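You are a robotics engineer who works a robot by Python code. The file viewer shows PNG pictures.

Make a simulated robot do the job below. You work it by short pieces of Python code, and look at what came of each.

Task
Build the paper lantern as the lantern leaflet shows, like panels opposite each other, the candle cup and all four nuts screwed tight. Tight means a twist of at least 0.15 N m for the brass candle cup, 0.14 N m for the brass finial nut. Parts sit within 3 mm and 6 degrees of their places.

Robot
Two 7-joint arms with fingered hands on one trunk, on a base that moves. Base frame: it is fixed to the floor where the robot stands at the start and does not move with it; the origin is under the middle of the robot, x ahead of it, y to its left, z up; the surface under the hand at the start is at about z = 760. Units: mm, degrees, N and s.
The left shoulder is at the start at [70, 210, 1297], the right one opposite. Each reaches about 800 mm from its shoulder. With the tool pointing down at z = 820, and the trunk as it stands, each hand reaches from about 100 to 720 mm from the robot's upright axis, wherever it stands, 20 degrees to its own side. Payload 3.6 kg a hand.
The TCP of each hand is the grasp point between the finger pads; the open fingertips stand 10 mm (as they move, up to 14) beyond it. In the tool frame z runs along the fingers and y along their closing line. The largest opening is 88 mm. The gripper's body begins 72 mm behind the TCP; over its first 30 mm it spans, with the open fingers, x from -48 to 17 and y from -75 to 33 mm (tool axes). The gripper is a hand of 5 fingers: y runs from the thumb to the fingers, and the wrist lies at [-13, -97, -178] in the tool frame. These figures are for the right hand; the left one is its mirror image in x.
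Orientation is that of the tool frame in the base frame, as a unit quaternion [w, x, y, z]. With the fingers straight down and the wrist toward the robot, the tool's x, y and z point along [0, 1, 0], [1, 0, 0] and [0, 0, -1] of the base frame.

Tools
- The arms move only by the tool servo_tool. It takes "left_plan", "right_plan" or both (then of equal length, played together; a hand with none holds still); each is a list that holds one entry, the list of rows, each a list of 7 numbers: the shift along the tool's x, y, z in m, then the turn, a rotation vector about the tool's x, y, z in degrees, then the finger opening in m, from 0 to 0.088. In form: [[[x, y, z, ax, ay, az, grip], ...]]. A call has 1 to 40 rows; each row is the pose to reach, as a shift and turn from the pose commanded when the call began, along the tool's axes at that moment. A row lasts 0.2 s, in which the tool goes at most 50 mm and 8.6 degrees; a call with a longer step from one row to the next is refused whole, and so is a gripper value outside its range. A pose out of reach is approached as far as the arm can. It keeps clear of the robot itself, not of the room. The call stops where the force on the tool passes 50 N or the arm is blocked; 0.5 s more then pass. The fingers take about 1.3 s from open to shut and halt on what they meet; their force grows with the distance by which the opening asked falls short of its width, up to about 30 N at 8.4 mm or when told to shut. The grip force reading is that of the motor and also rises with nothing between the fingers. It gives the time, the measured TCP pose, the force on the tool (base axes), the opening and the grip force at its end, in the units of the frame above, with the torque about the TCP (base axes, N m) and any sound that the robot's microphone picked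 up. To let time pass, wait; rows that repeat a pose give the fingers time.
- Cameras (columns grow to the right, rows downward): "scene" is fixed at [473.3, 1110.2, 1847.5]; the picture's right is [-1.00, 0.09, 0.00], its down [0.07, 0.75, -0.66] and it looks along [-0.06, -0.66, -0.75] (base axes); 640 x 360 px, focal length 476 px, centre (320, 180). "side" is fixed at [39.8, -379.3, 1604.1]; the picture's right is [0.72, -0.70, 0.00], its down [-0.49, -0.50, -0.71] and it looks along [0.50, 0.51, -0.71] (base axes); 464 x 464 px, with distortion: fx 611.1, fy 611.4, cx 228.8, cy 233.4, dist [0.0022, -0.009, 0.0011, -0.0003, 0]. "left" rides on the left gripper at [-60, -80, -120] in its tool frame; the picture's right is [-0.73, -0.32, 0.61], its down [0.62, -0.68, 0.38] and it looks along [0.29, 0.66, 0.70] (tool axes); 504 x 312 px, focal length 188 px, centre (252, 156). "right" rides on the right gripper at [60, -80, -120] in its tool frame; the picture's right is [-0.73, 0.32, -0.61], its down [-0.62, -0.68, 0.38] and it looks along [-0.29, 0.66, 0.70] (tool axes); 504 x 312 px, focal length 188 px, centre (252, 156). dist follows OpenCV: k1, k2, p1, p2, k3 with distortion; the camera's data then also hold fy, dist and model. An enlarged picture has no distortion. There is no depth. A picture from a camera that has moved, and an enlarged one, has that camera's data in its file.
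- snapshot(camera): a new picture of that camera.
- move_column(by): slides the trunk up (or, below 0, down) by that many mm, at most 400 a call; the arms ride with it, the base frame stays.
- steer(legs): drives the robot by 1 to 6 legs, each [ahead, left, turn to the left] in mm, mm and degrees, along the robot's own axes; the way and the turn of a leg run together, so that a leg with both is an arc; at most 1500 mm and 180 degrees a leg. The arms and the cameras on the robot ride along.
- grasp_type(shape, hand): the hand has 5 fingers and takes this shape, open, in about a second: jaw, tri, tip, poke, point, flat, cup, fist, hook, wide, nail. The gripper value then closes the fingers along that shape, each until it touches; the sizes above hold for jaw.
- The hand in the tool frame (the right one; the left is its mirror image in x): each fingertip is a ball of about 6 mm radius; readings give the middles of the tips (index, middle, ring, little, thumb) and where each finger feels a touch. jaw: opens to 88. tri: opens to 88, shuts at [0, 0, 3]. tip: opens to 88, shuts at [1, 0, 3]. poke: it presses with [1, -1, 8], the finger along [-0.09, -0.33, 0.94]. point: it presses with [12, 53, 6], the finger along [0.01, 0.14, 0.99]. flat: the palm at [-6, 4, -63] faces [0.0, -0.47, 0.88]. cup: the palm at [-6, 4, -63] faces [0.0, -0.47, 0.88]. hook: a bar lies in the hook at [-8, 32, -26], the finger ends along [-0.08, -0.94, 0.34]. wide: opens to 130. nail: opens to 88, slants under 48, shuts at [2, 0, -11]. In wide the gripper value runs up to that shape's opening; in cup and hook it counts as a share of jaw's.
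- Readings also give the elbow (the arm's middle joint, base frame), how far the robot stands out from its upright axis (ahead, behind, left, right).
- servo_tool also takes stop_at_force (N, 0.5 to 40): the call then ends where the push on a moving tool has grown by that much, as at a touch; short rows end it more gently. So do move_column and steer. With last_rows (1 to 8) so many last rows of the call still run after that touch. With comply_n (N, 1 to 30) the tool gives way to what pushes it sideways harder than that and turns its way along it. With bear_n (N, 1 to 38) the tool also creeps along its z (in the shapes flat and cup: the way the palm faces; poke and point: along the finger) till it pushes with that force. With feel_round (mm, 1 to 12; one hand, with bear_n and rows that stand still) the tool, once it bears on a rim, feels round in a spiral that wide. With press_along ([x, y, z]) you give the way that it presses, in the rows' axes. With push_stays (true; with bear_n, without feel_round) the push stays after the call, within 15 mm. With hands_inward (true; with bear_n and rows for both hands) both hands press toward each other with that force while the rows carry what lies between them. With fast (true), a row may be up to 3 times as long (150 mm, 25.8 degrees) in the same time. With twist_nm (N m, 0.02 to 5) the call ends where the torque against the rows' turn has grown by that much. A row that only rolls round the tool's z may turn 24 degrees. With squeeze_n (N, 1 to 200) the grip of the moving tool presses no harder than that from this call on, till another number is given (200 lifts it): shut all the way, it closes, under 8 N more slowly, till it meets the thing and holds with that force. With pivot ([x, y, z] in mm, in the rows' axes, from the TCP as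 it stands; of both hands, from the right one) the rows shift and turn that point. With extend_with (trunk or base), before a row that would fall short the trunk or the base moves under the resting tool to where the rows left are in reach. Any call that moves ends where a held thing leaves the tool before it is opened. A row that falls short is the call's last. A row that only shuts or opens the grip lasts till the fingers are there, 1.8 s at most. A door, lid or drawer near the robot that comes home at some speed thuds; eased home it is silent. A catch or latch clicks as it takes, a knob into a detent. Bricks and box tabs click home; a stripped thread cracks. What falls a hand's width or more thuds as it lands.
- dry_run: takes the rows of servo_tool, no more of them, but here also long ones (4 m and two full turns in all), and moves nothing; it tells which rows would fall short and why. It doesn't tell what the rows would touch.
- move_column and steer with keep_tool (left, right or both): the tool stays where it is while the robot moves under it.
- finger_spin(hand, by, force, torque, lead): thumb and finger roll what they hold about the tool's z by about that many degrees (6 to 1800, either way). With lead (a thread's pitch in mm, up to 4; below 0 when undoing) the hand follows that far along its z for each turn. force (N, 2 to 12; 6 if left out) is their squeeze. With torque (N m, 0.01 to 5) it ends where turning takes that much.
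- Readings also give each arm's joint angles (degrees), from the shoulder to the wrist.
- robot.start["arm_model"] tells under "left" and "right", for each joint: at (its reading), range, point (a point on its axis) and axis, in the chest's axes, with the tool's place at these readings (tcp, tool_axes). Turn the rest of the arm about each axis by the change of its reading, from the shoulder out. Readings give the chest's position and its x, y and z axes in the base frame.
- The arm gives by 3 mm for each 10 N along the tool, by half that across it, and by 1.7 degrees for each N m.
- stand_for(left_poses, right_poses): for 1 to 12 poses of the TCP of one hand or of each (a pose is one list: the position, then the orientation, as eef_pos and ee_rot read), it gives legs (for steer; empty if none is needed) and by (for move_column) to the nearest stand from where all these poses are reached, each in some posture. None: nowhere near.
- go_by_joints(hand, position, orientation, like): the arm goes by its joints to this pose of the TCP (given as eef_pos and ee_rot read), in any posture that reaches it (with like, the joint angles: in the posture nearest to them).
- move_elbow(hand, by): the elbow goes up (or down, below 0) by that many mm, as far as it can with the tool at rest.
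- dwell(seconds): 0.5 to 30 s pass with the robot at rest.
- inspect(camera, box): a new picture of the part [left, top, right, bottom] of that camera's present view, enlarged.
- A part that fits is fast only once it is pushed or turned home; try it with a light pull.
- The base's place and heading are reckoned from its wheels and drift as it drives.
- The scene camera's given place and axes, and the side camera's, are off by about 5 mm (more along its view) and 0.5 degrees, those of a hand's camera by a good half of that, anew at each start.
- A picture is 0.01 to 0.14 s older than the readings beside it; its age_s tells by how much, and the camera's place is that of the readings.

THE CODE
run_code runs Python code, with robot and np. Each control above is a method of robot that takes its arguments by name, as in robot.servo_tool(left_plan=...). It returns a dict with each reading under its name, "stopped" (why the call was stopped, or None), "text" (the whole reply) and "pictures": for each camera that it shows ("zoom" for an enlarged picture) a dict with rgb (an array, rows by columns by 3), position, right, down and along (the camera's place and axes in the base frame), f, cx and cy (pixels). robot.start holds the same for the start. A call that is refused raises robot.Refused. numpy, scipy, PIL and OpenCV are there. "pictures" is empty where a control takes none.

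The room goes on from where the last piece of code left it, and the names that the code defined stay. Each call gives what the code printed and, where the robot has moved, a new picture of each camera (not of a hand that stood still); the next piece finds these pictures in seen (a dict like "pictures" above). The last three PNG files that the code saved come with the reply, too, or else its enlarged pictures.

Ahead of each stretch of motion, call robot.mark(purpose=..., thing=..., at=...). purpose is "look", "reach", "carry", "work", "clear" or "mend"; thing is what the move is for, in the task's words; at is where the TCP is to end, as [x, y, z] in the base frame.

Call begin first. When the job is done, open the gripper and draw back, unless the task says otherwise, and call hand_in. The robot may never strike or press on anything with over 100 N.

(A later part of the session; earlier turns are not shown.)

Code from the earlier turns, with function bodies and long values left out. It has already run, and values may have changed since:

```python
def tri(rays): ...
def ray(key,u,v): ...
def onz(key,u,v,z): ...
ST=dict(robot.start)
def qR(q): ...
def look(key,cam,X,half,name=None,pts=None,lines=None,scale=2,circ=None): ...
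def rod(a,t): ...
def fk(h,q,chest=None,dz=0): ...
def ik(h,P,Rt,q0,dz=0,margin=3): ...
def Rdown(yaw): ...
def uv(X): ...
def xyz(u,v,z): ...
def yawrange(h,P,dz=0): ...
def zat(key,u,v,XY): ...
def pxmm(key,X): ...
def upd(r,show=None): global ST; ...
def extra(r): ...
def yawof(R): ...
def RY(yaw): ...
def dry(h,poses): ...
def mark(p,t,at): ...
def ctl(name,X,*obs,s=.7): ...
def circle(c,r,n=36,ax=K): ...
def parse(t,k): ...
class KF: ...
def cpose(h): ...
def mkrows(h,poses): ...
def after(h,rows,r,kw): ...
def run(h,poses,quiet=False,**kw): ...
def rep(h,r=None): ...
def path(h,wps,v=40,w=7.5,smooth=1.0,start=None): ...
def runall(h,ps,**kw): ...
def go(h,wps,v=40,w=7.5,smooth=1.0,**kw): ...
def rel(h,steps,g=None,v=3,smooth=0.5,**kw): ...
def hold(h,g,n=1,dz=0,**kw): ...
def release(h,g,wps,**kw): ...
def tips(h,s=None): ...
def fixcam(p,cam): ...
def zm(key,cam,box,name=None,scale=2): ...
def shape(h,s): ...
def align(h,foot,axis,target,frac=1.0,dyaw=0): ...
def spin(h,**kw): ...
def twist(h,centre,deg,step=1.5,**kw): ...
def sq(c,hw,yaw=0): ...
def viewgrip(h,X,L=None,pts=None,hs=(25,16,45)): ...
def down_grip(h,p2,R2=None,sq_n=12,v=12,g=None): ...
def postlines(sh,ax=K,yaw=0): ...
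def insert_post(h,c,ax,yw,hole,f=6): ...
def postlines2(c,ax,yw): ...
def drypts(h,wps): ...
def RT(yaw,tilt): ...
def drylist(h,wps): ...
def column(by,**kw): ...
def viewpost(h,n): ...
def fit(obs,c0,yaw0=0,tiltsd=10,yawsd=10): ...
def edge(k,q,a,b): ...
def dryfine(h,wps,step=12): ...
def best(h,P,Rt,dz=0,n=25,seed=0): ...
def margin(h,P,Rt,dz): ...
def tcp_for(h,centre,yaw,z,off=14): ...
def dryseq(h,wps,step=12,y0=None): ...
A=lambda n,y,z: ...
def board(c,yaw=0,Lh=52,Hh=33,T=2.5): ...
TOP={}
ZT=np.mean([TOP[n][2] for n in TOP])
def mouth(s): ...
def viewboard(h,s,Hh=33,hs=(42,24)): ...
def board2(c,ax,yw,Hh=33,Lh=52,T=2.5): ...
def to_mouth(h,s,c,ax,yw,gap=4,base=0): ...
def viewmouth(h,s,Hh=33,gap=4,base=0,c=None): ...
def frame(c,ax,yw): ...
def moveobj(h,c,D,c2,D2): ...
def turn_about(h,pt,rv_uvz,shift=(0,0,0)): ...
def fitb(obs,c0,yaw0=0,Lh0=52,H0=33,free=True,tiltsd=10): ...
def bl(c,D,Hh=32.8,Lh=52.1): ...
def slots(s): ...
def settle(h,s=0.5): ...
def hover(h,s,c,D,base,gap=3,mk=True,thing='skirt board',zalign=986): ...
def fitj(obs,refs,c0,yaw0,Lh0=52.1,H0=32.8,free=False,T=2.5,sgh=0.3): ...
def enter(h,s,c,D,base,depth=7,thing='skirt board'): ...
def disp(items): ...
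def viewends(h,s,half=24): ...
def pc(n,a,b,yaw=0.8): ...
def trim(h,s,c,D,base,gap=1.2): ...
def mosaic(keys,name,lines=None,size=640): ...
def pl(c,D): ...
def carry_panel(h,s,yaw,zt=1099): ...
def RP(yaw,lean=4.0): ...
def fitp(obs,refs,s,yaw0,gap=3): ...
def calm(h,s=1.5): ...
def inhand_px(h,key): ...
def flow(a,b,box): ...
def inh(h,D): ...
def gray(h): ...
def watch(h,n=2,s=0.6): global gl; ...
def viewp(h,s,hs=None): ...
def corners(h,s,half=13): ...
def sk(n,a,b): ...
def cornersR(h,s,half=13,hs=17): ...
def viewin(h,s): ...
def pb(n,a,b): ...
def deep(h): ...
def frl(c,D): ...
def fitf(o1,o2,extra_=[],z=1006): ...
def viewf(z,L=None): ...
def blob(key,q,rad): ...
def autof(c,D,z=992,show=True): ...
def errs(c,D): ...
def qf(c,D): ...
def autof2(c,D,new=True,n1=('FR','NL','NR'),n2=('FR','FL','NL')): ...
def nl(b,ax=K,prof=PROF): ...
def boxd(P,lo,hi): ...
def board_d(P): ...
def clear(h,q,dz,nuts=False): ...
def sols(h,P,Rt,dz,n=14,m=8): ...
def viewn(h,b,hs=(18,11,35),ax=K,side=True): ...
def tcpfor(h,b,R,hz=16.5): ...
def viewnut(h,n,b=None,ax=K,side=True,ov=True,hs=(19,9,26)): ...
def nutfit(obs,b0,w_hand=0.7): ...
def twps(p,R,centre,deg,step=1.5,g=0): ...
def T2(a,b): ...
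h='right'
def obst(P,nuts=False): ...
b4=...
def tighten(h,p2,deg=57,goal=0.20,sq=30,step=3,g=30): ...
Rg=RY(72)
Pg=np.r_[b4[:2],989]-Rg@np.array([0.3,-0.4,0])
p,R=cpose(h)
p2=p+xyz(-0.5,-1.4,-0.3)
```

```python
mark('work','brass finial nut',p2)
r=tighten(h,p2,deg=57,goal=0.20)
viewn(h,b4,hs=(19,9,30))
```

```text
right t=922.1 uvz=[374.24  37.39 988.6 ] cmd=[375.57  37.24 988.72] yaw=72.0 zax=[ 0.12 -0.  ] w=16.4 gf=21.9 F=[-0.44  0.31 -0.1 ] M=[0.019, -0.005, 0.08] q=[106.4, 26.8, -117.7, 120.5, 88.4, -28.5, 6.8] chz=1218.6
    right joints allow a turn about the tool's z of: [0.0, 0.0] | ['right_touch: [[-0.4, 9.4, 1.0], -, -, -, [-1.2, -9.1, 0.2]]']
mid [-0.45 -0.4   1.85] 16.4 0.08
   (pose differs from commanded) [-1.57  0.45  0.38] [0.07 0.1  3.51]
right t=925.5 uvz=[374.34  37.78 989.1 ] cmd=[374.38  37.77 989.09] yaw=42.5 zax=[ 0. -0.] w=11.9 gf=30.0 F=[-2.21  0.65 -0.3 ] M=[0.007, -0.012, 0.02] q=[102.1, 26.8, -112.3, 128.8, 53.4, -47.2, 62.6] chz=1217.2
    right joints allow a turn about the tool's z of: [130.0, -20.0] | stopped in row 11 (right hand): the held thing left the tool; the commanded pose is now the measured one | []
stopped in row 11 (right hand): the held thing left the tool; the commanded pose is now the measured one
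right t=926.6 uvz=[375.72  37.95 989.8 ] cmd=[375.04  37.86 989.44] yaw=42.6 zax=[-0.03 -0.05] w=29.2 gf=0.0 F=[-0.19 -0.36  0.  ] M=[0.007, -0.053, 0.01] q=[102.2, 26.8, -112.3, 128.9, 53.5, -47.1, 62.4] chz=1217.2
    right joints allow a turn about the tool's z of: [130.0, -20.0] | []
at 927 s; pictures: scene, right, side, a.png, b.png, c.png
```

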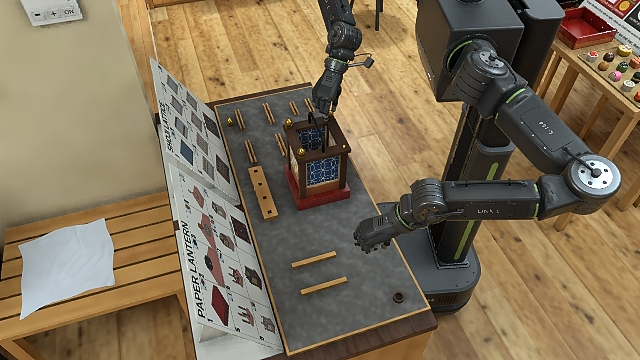

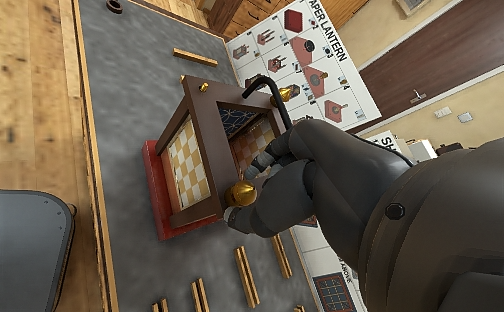

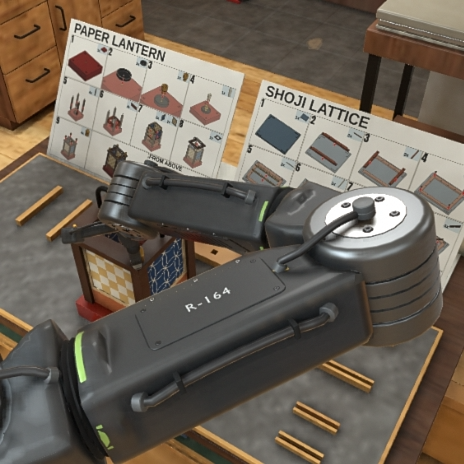

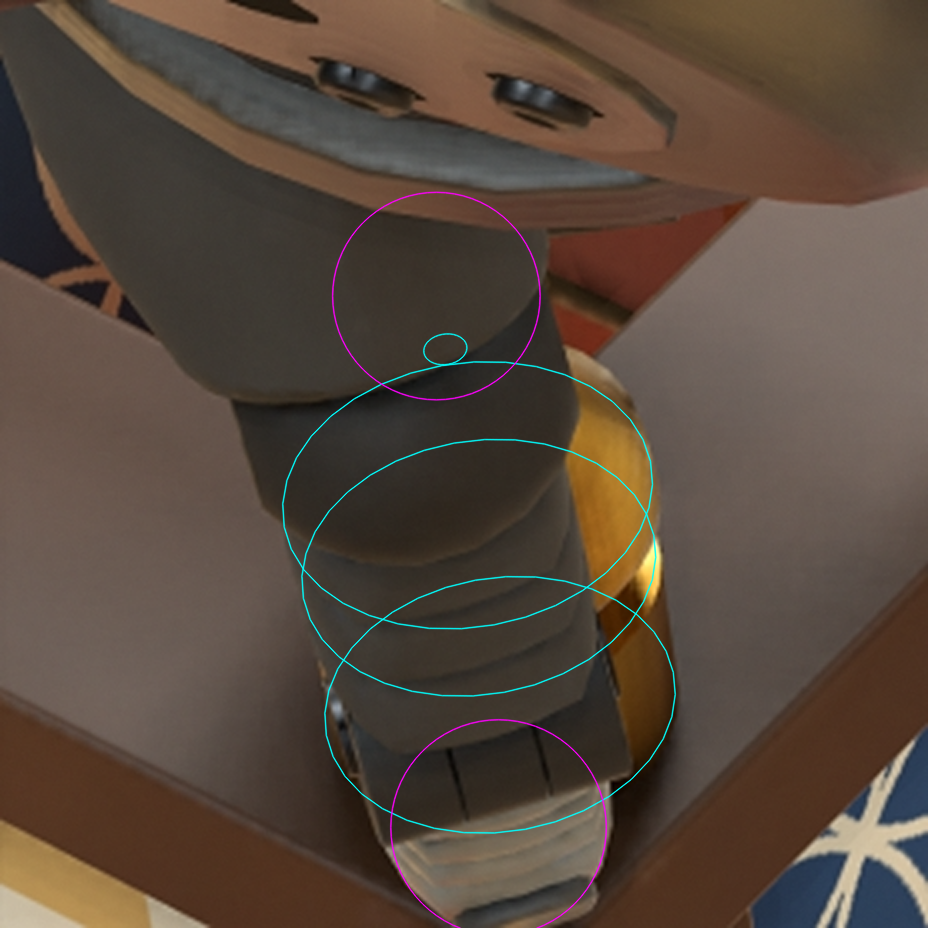

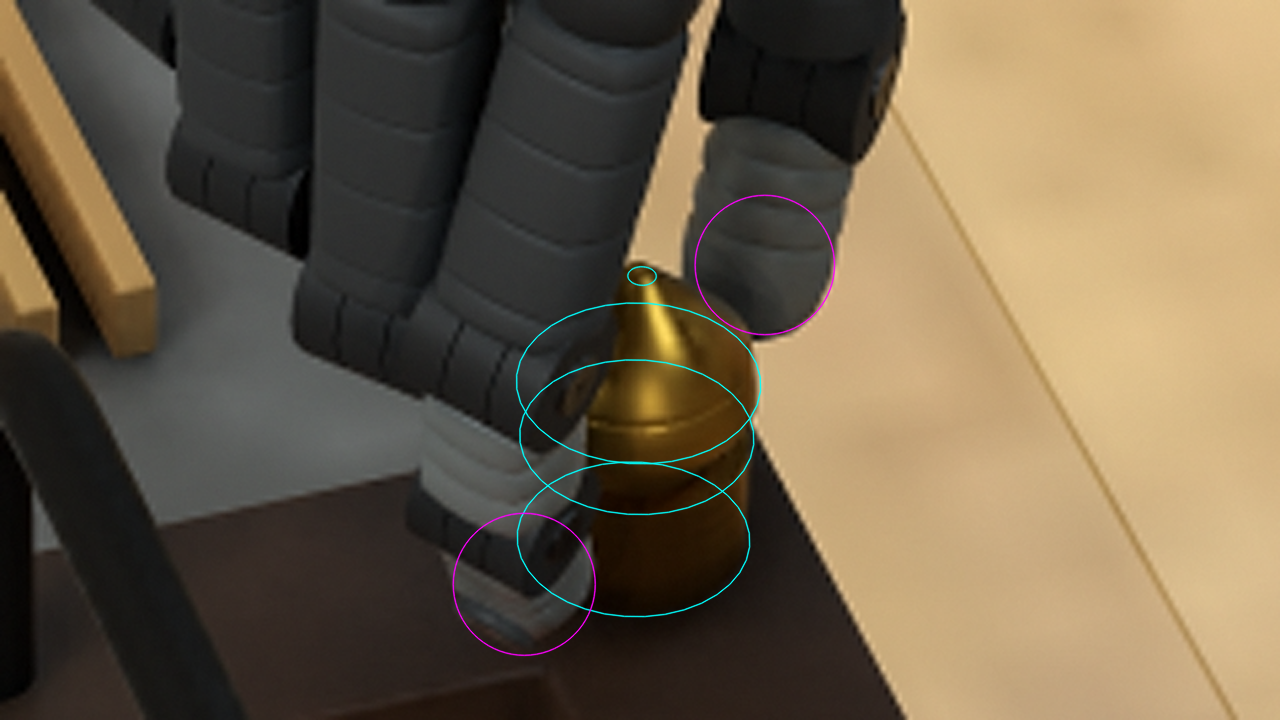

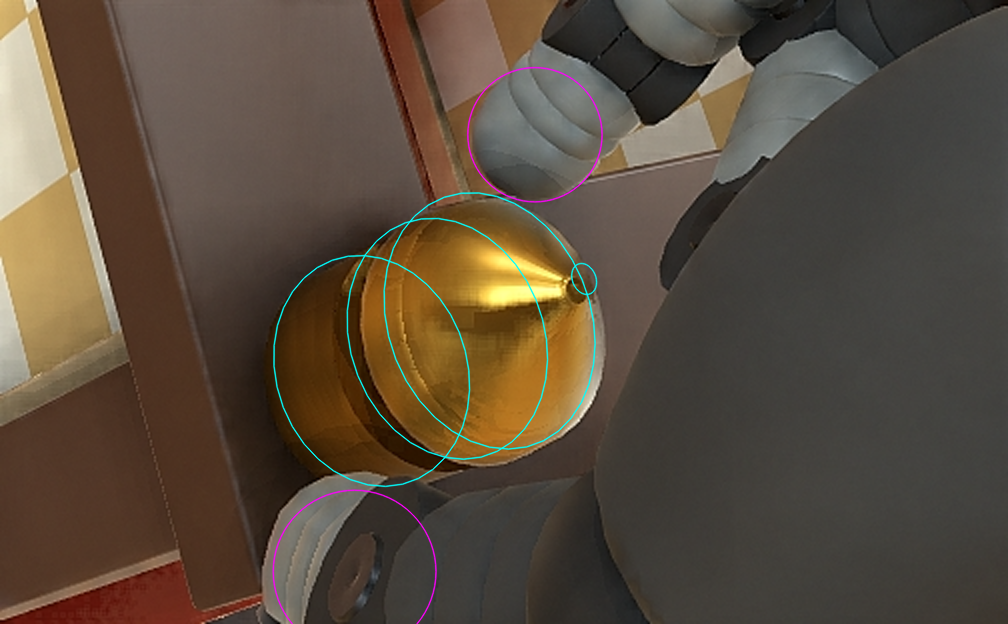

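```python
Rg=RY(92); Pg=np.r_[b4[:2],988.5]-Rg@np.array([0.5,0.9,0])+xyz(-0.3,-0.9,0)
mark('mend','brass finial nut',Pg)
go(h,[(Pg,Rg,34)],w=8)
shape(h,'tri')
viewn(h,b4,hs=(45,18,60))
```

```text
right t=928.9 uvz=[376.6   35.68 988.3 ] cmd=[376.4   36.05 988.43] yaw=92.1 zax=[ 0. -0.] w=32.6 gf=0.1 F=[-0.58  0.14 -1.4 ] M=[0.01, -0.002, 0.02] q=[99.0, 27.1, -110.1, 112.1, 113.2, -39.4, -35.7] chz=1220.4
    right joints allow a turn about the tool's z of: [10.0, -100.0] | []
right tri 78.7 [[7.4, 47.3, 3.1], [-8.5, 43.5, 2.6], [-20.8, -6.1, -47.7], [-29.7, -7.3, -51.5], [-0.4, -50.3, 0.9]]
at 931 s; pictures: scene, right, side, a.png, b.png, c.png
```

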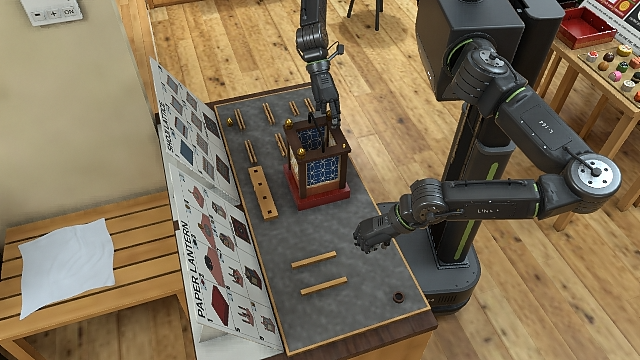

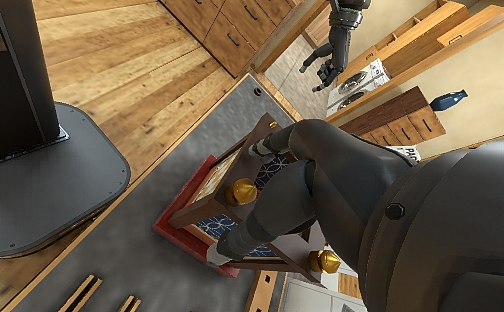

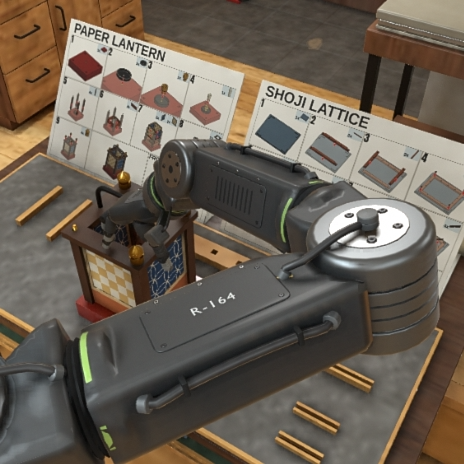

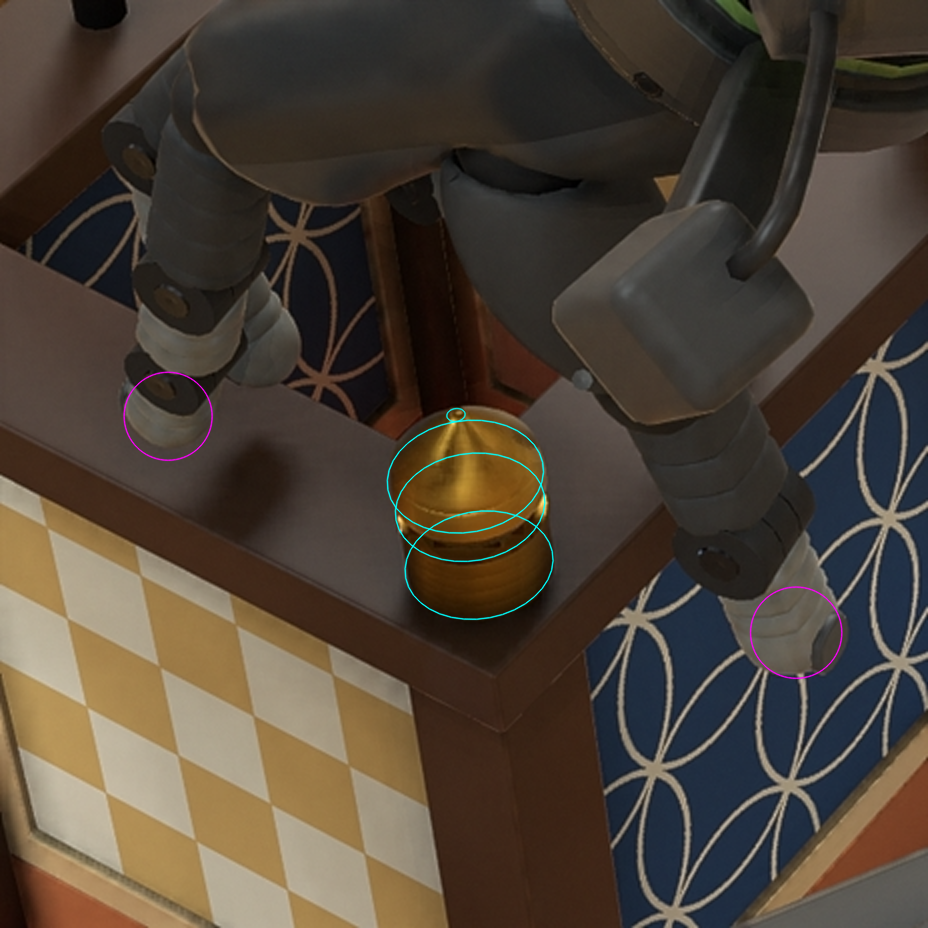

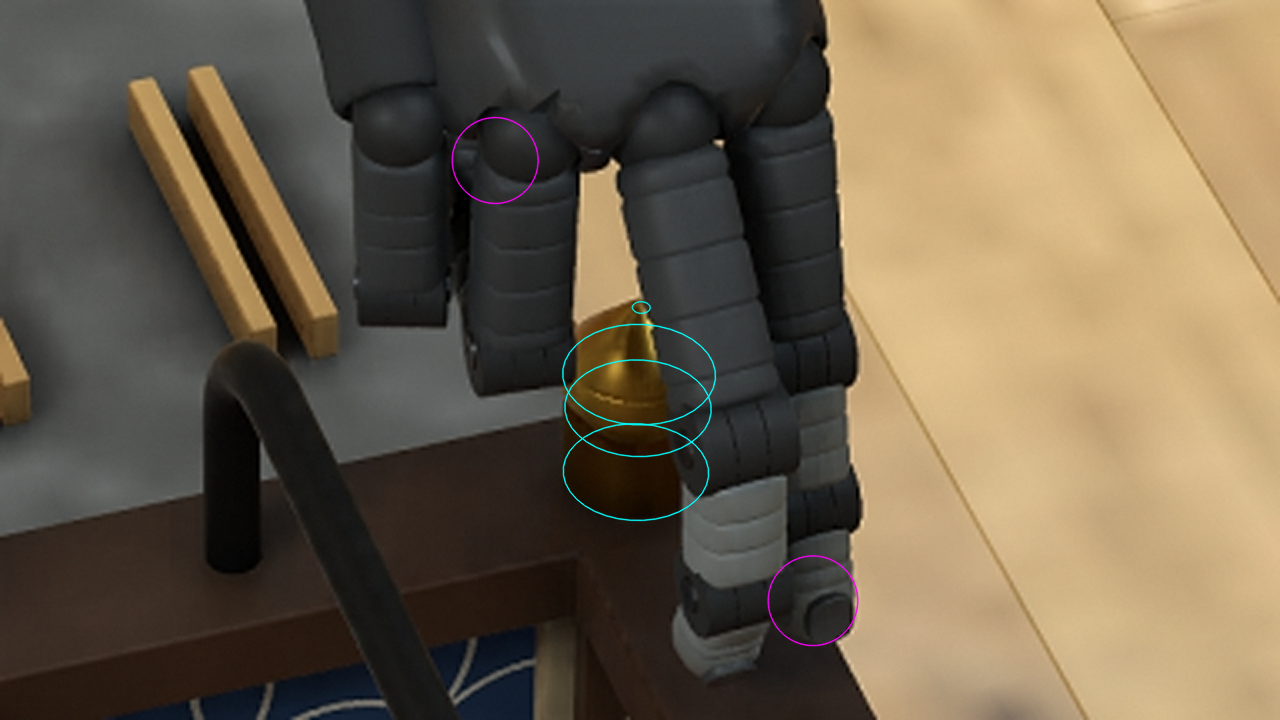

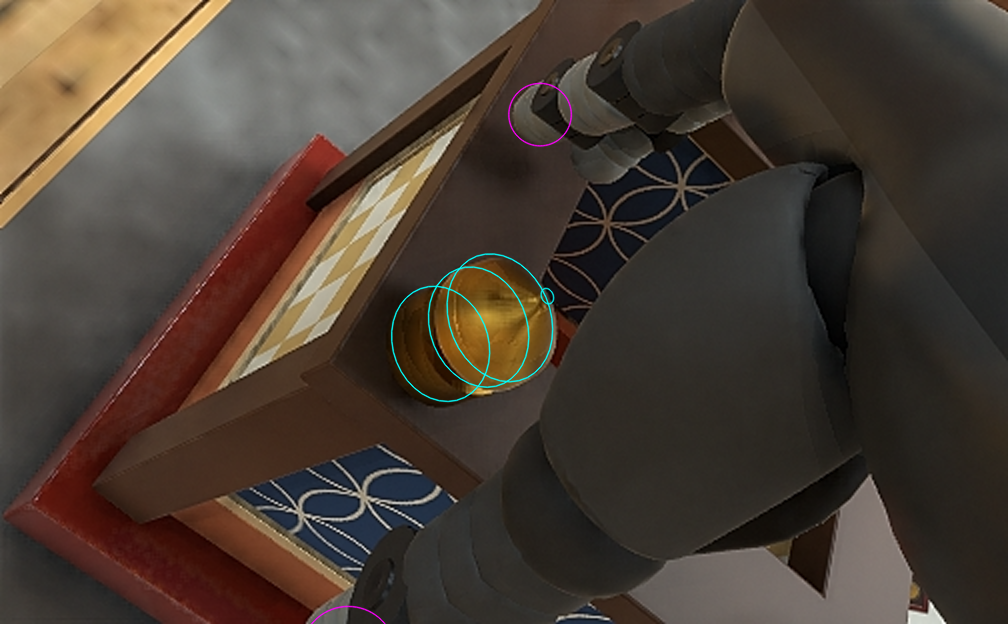

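```python
p,R=cpose(h); mark('work','brass finial nut',p)
r=run(h,[(p,R,0),(p,R,0)],squeeze_n=24); print(ST[h+'_fingertips'])
viewn(h,b4,hs=(19,9,30))
```

```text
right t=935.4 uvz=[377.96  35.34 988.8 ] cmd=[376.45  35.93 988.4 ] yaw=92.2 zax=[0.03 0.07] w=33.4 gf=24.1 F=[ 4.67 -4.45  0.2 ] M=[0.024, -0.068, -0.02] q=[98.9, 27.2, -110.0, 112.1, 113.2, -39.3, -35.9] chz=1220.2
    right joints allow a turn about the tool's z of: [10.0, -100.0] | ['right_touch: [-, [-7.6, 11.5, 3.0], -, -, [0.9, -3.3, -2.3]]']
[[6.0, 27.1, 6.5], [-11.1, 12.6, 1.6], [-20.8, -5.3, -49.5], [-29.4, -6.9, -55.6], [2.3, -6.3, 0.2]]
at 936 s; pictures: scene, right, side, a.png, b.png, c.png
```

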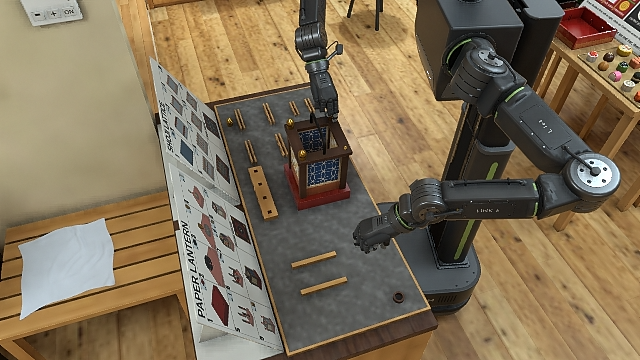

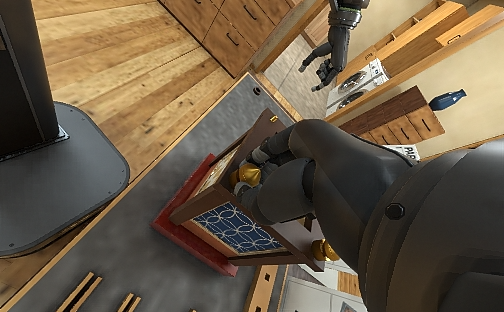

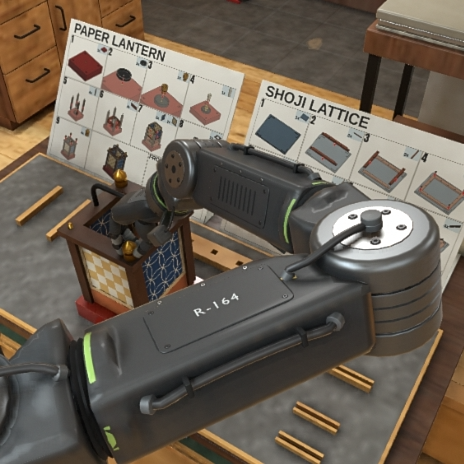

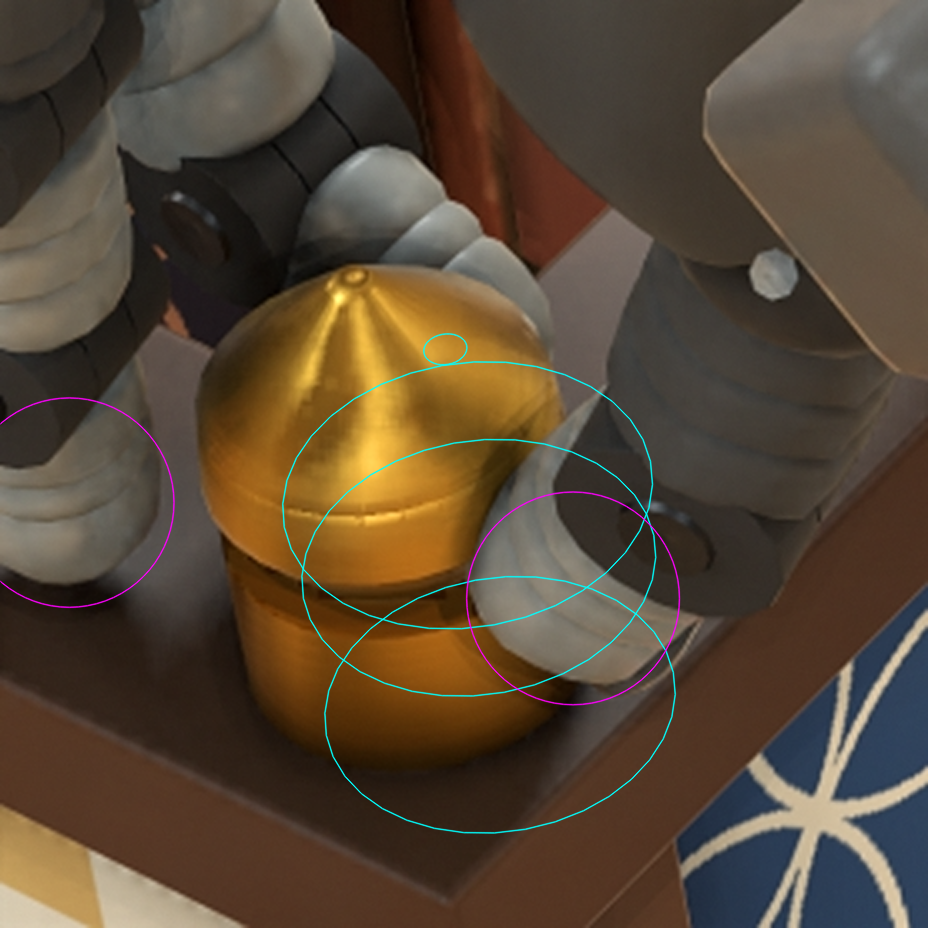

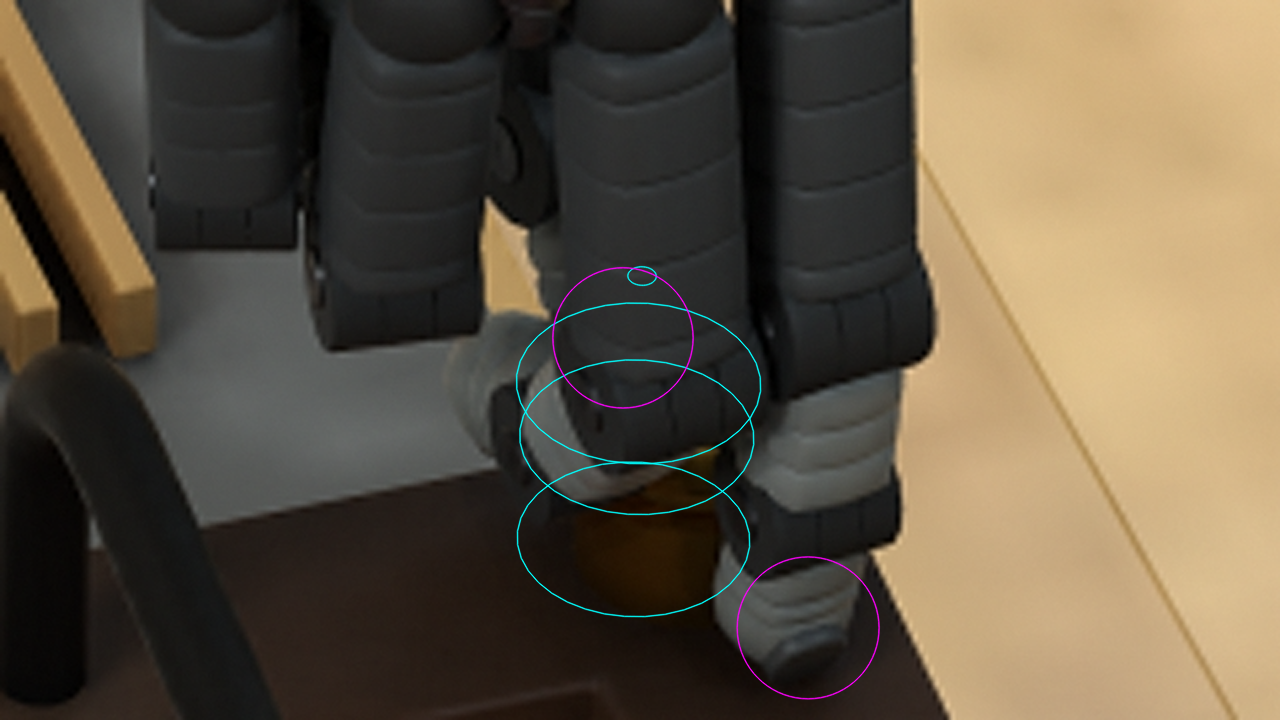

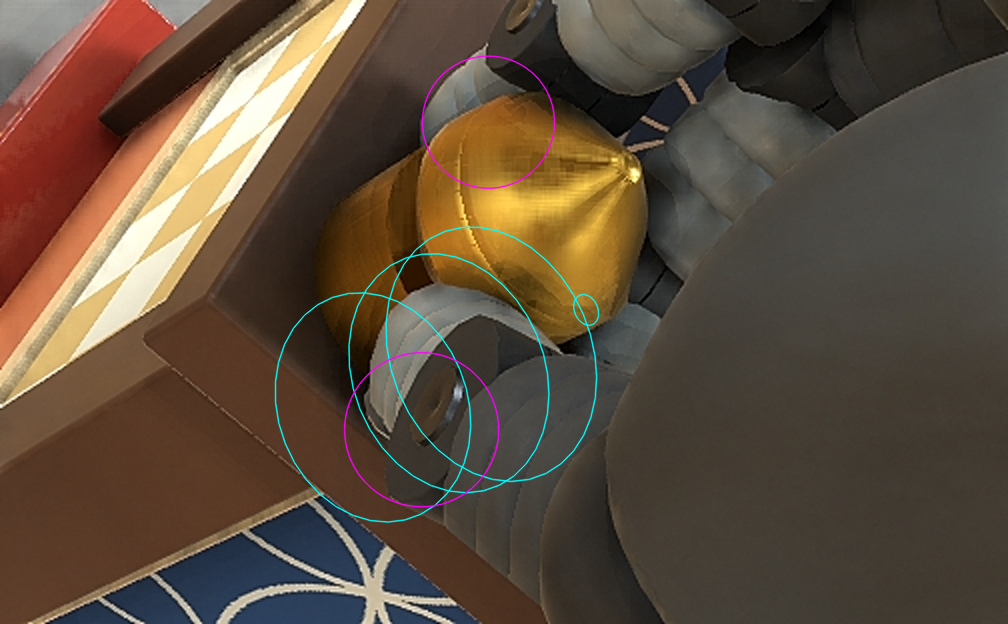

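```python
p,R=cpose(h); mark('mend','brass finial nut',p)
run(h,[(p,R,22),(p,R,30),(p,R,40)],squeeze_n=24); print(ST[h+'_fingertips'])
viewn(h,b4,hs=(25,11,36))
```

```text
right t=938.5 uvz=[378.76  35.66 990.6 ] cmd=[376.9   35.88 988.83] yaw=92.2 zax=[0.03 0.05] w=45.6 gf=0.0 F=[ 0.51 -0.44 -0.3 ] M=[-0.022, -0.005, 0.0] q=[98.9, 27.3, -109.9, 111.8, 113.4, -39.7, -36.1] chz=1220.3
    right joints allow a turn about the tool's z of: [10.0, -100.0] | []
[[6.7, 33.5, 4.2], [-6.3, 26.3, 3.9], [-20.7, -6.1, -45.2], [-29.5, -7.4, -51.4], [0.3, -27.5, 1.3]]
at 939 s; pictures: scene, right, side, a.png, b.png, c.png
```

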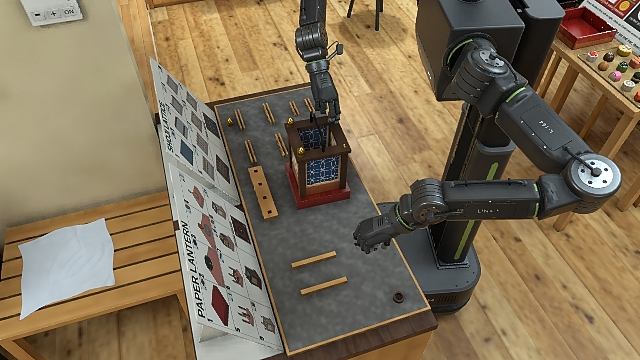

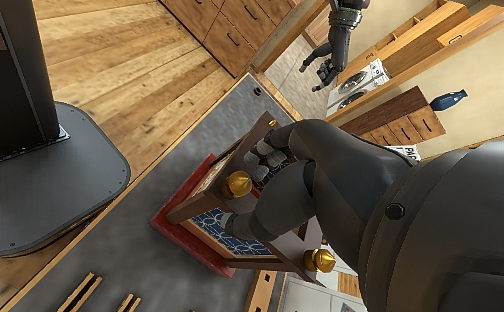

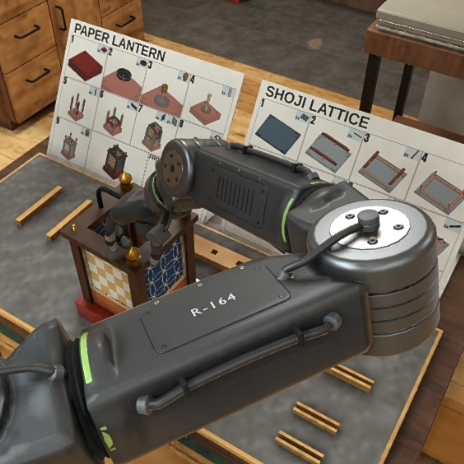

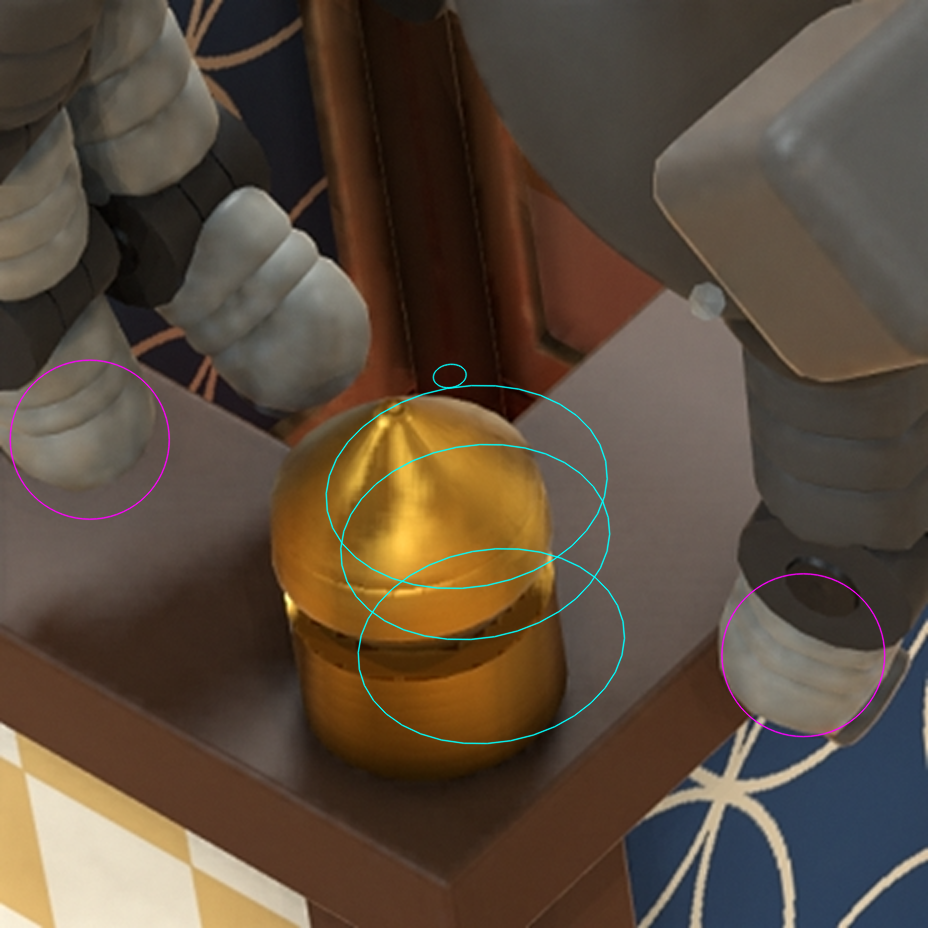

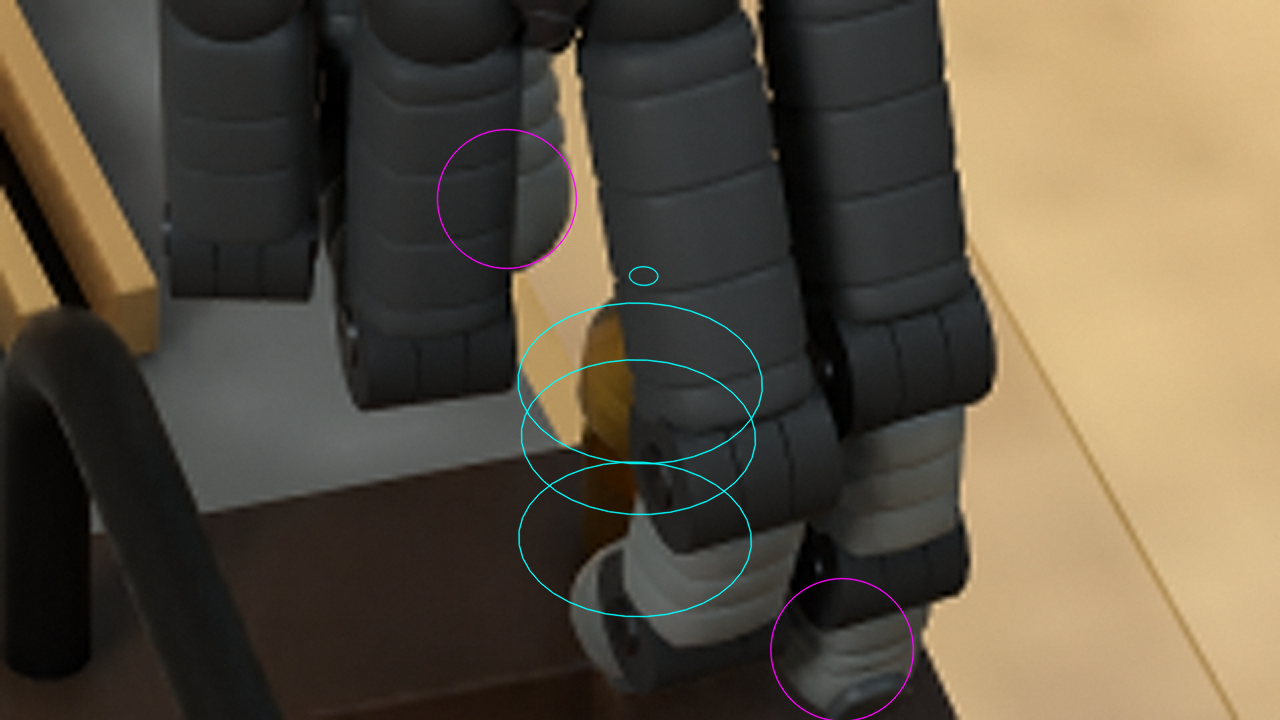

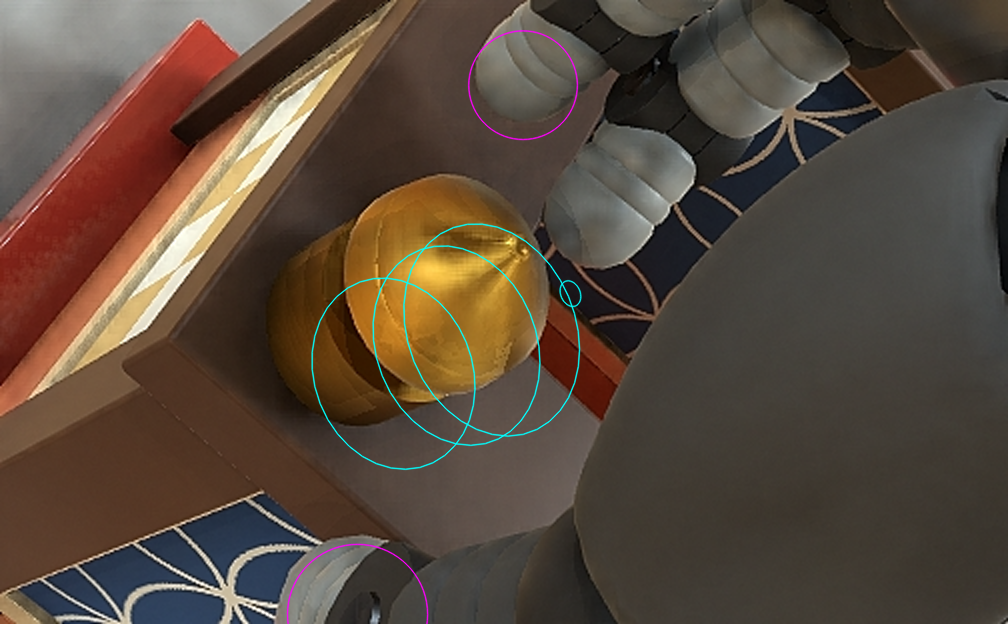

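```python
b4,ax=nutfit([('f1',(395,408),'tip'),('f1',(410,779),'rim'),('f1',(330,750),'rim'),('f1',(540,735),'rim'),('f1',(298,660),'side'),('f1',(564,660),'side'),('f1',(400,683),'top'),('f2',(584,480),'side'),('f3',(520,249),'tip'),('f3',(268,325),'rim')],b4+xyz(-5,1,0),w_hand=1.5)
look('g1','side',xyz(431,96,975),70,'a.png'); look('g2','scene',xyz(431,96,975),32,'b.png')
```

```text
nut [370.53  39.02 973.33] lean [ 0.3  -0.44] sd [0.24 0.47 0.59 0.68 0.69] res [0.4 0.2 0.1 0.  0.2 0.3 0.6 0.  1.4 0.8]
at 939 s; pictures: a.png, b.png
```

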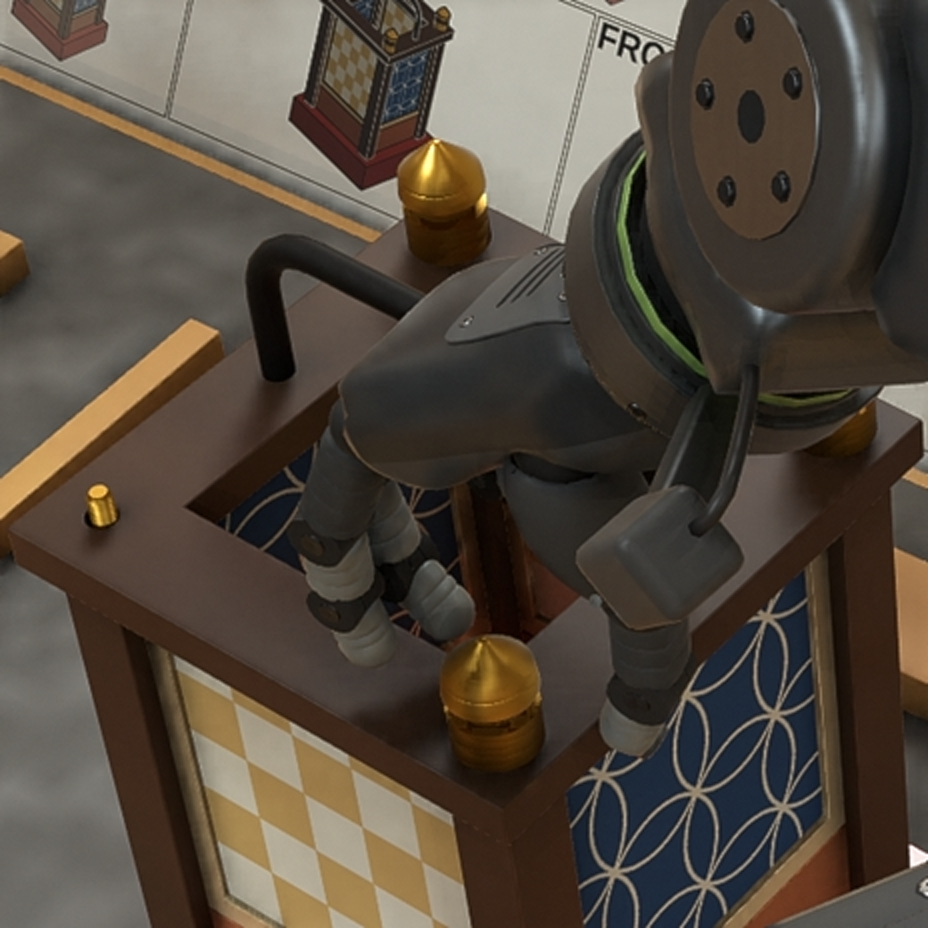

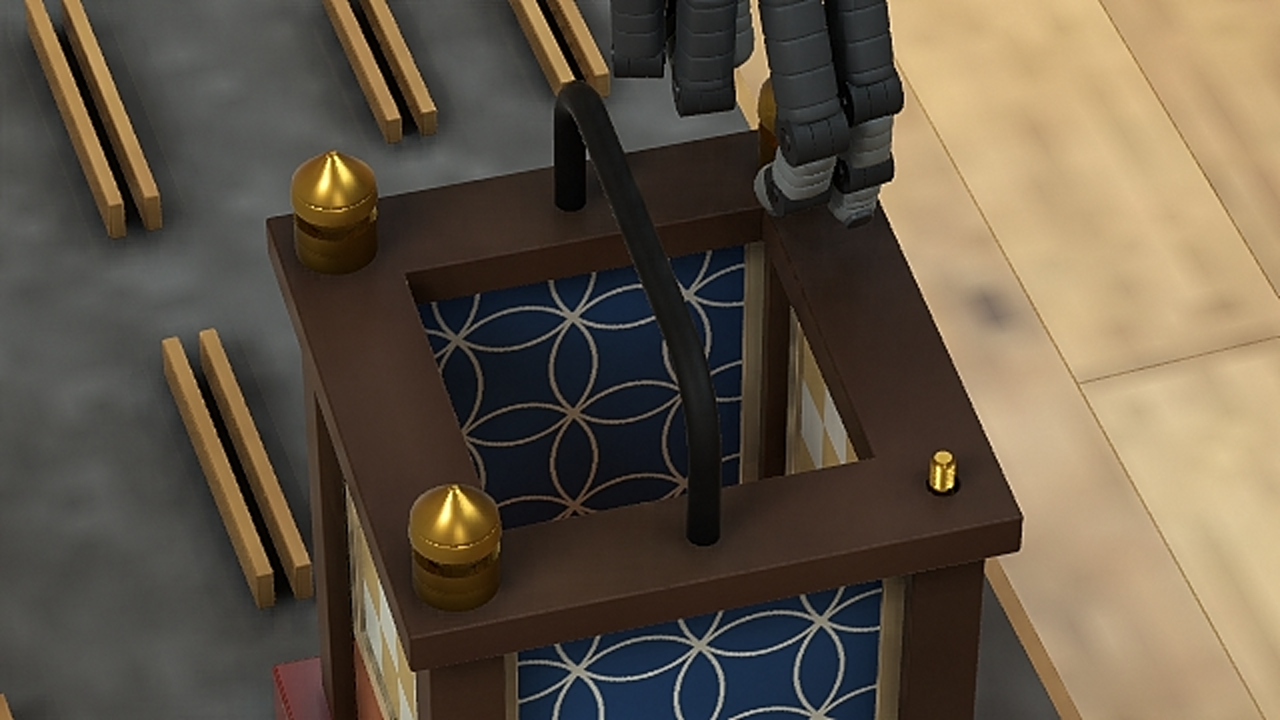

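```python
for nn,a,b_ in[('NL',(98,491),(944,457)),('FL',(436,141),(454,487))]:
    X,e=tri([ray('g1',*a),ray('g2',*b_)]); print(nn,uv(X),e); TOP[nn]=np.r_[X[:2],ZT]
TOP['FR']=np.r_[onz('g2',334,153,1002.5)[:2],ZT]; TOP['NR']=np.r_[onz('g1',484,639,1002.7)[:2],ZT]; print(uv(TOP['FR']),uv(TOP['NR']))
b4=np.r_[TOP['NR'][:2],972.9]
p,R=cpose(h); Rg=RY(92); Pg=np.r_[b4[:2],988.5]-Rg@np.array([0.3,-0.4,0])+xyz(-0.3,-0.9,0)
mark('mend','brass finial nut',Pg)
go(h,[(Pg+[0,0,26],Rg,50)],v=14,smooth=0.5)
shape(h,'tip')
go(h,[(Pg+[0,0,18],Rg,36),(Pg,Rg,29,9)],smooth=0.5)
viewn(h,b4,hs=(19,9,30))
```

```text
NL [376.94 154.52 981.02] [0.01, 0.01]
FL [ 492.7   149.31 1002.31] [0.07, 0.07]
[486.45  33.82 980.75] [371.1   39.07 980.75]
right t=939.8 uvz=[ 370.75   38.67 1013.9 ] cmd=[ 371.03   38.59 1014.4 ] yaw=92.0 zax=[ 0. -0.] w=49.1 gf=0.0 F=[ 1.26  1.34 -0.8 ] M=[0.01, -0.002, 0.01] q=[101.4, 28.0, -107.9, 114.1, 114.4, -41.3, -33.5] chz=1220.3
    right joints allow a turn about the tool's z of: [20.0, -90.0] | []
right tip 75.4 [[0.3, 49.4, 2.5], [-7.9, -2.4, -37.3], [-20.7, -6.1, -45.2], [-29.5, -7.4, -51.4], [-0.9, -49.4, 0.8]]
right t=942.7 uvz=[371.4   39.64 987.9 ] cmd=[371.13  38.72 988.42] yaw=92.0 zax=[0. 0.] w=26.7 gf=0.0 F=[-1.28 -0.61 -0.7 ] M=[-0.01, -0.039, -0.03] q=[99.2, 26.9, -110.6, 113.1, 112.2, -38.5, -34.2] chz=1221.2
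    right joints allow a turn about the tool's z of: [10.0, -110.0] | []
at 943 s; pictures: scene, right, side, a.png, b.png, c.png
```

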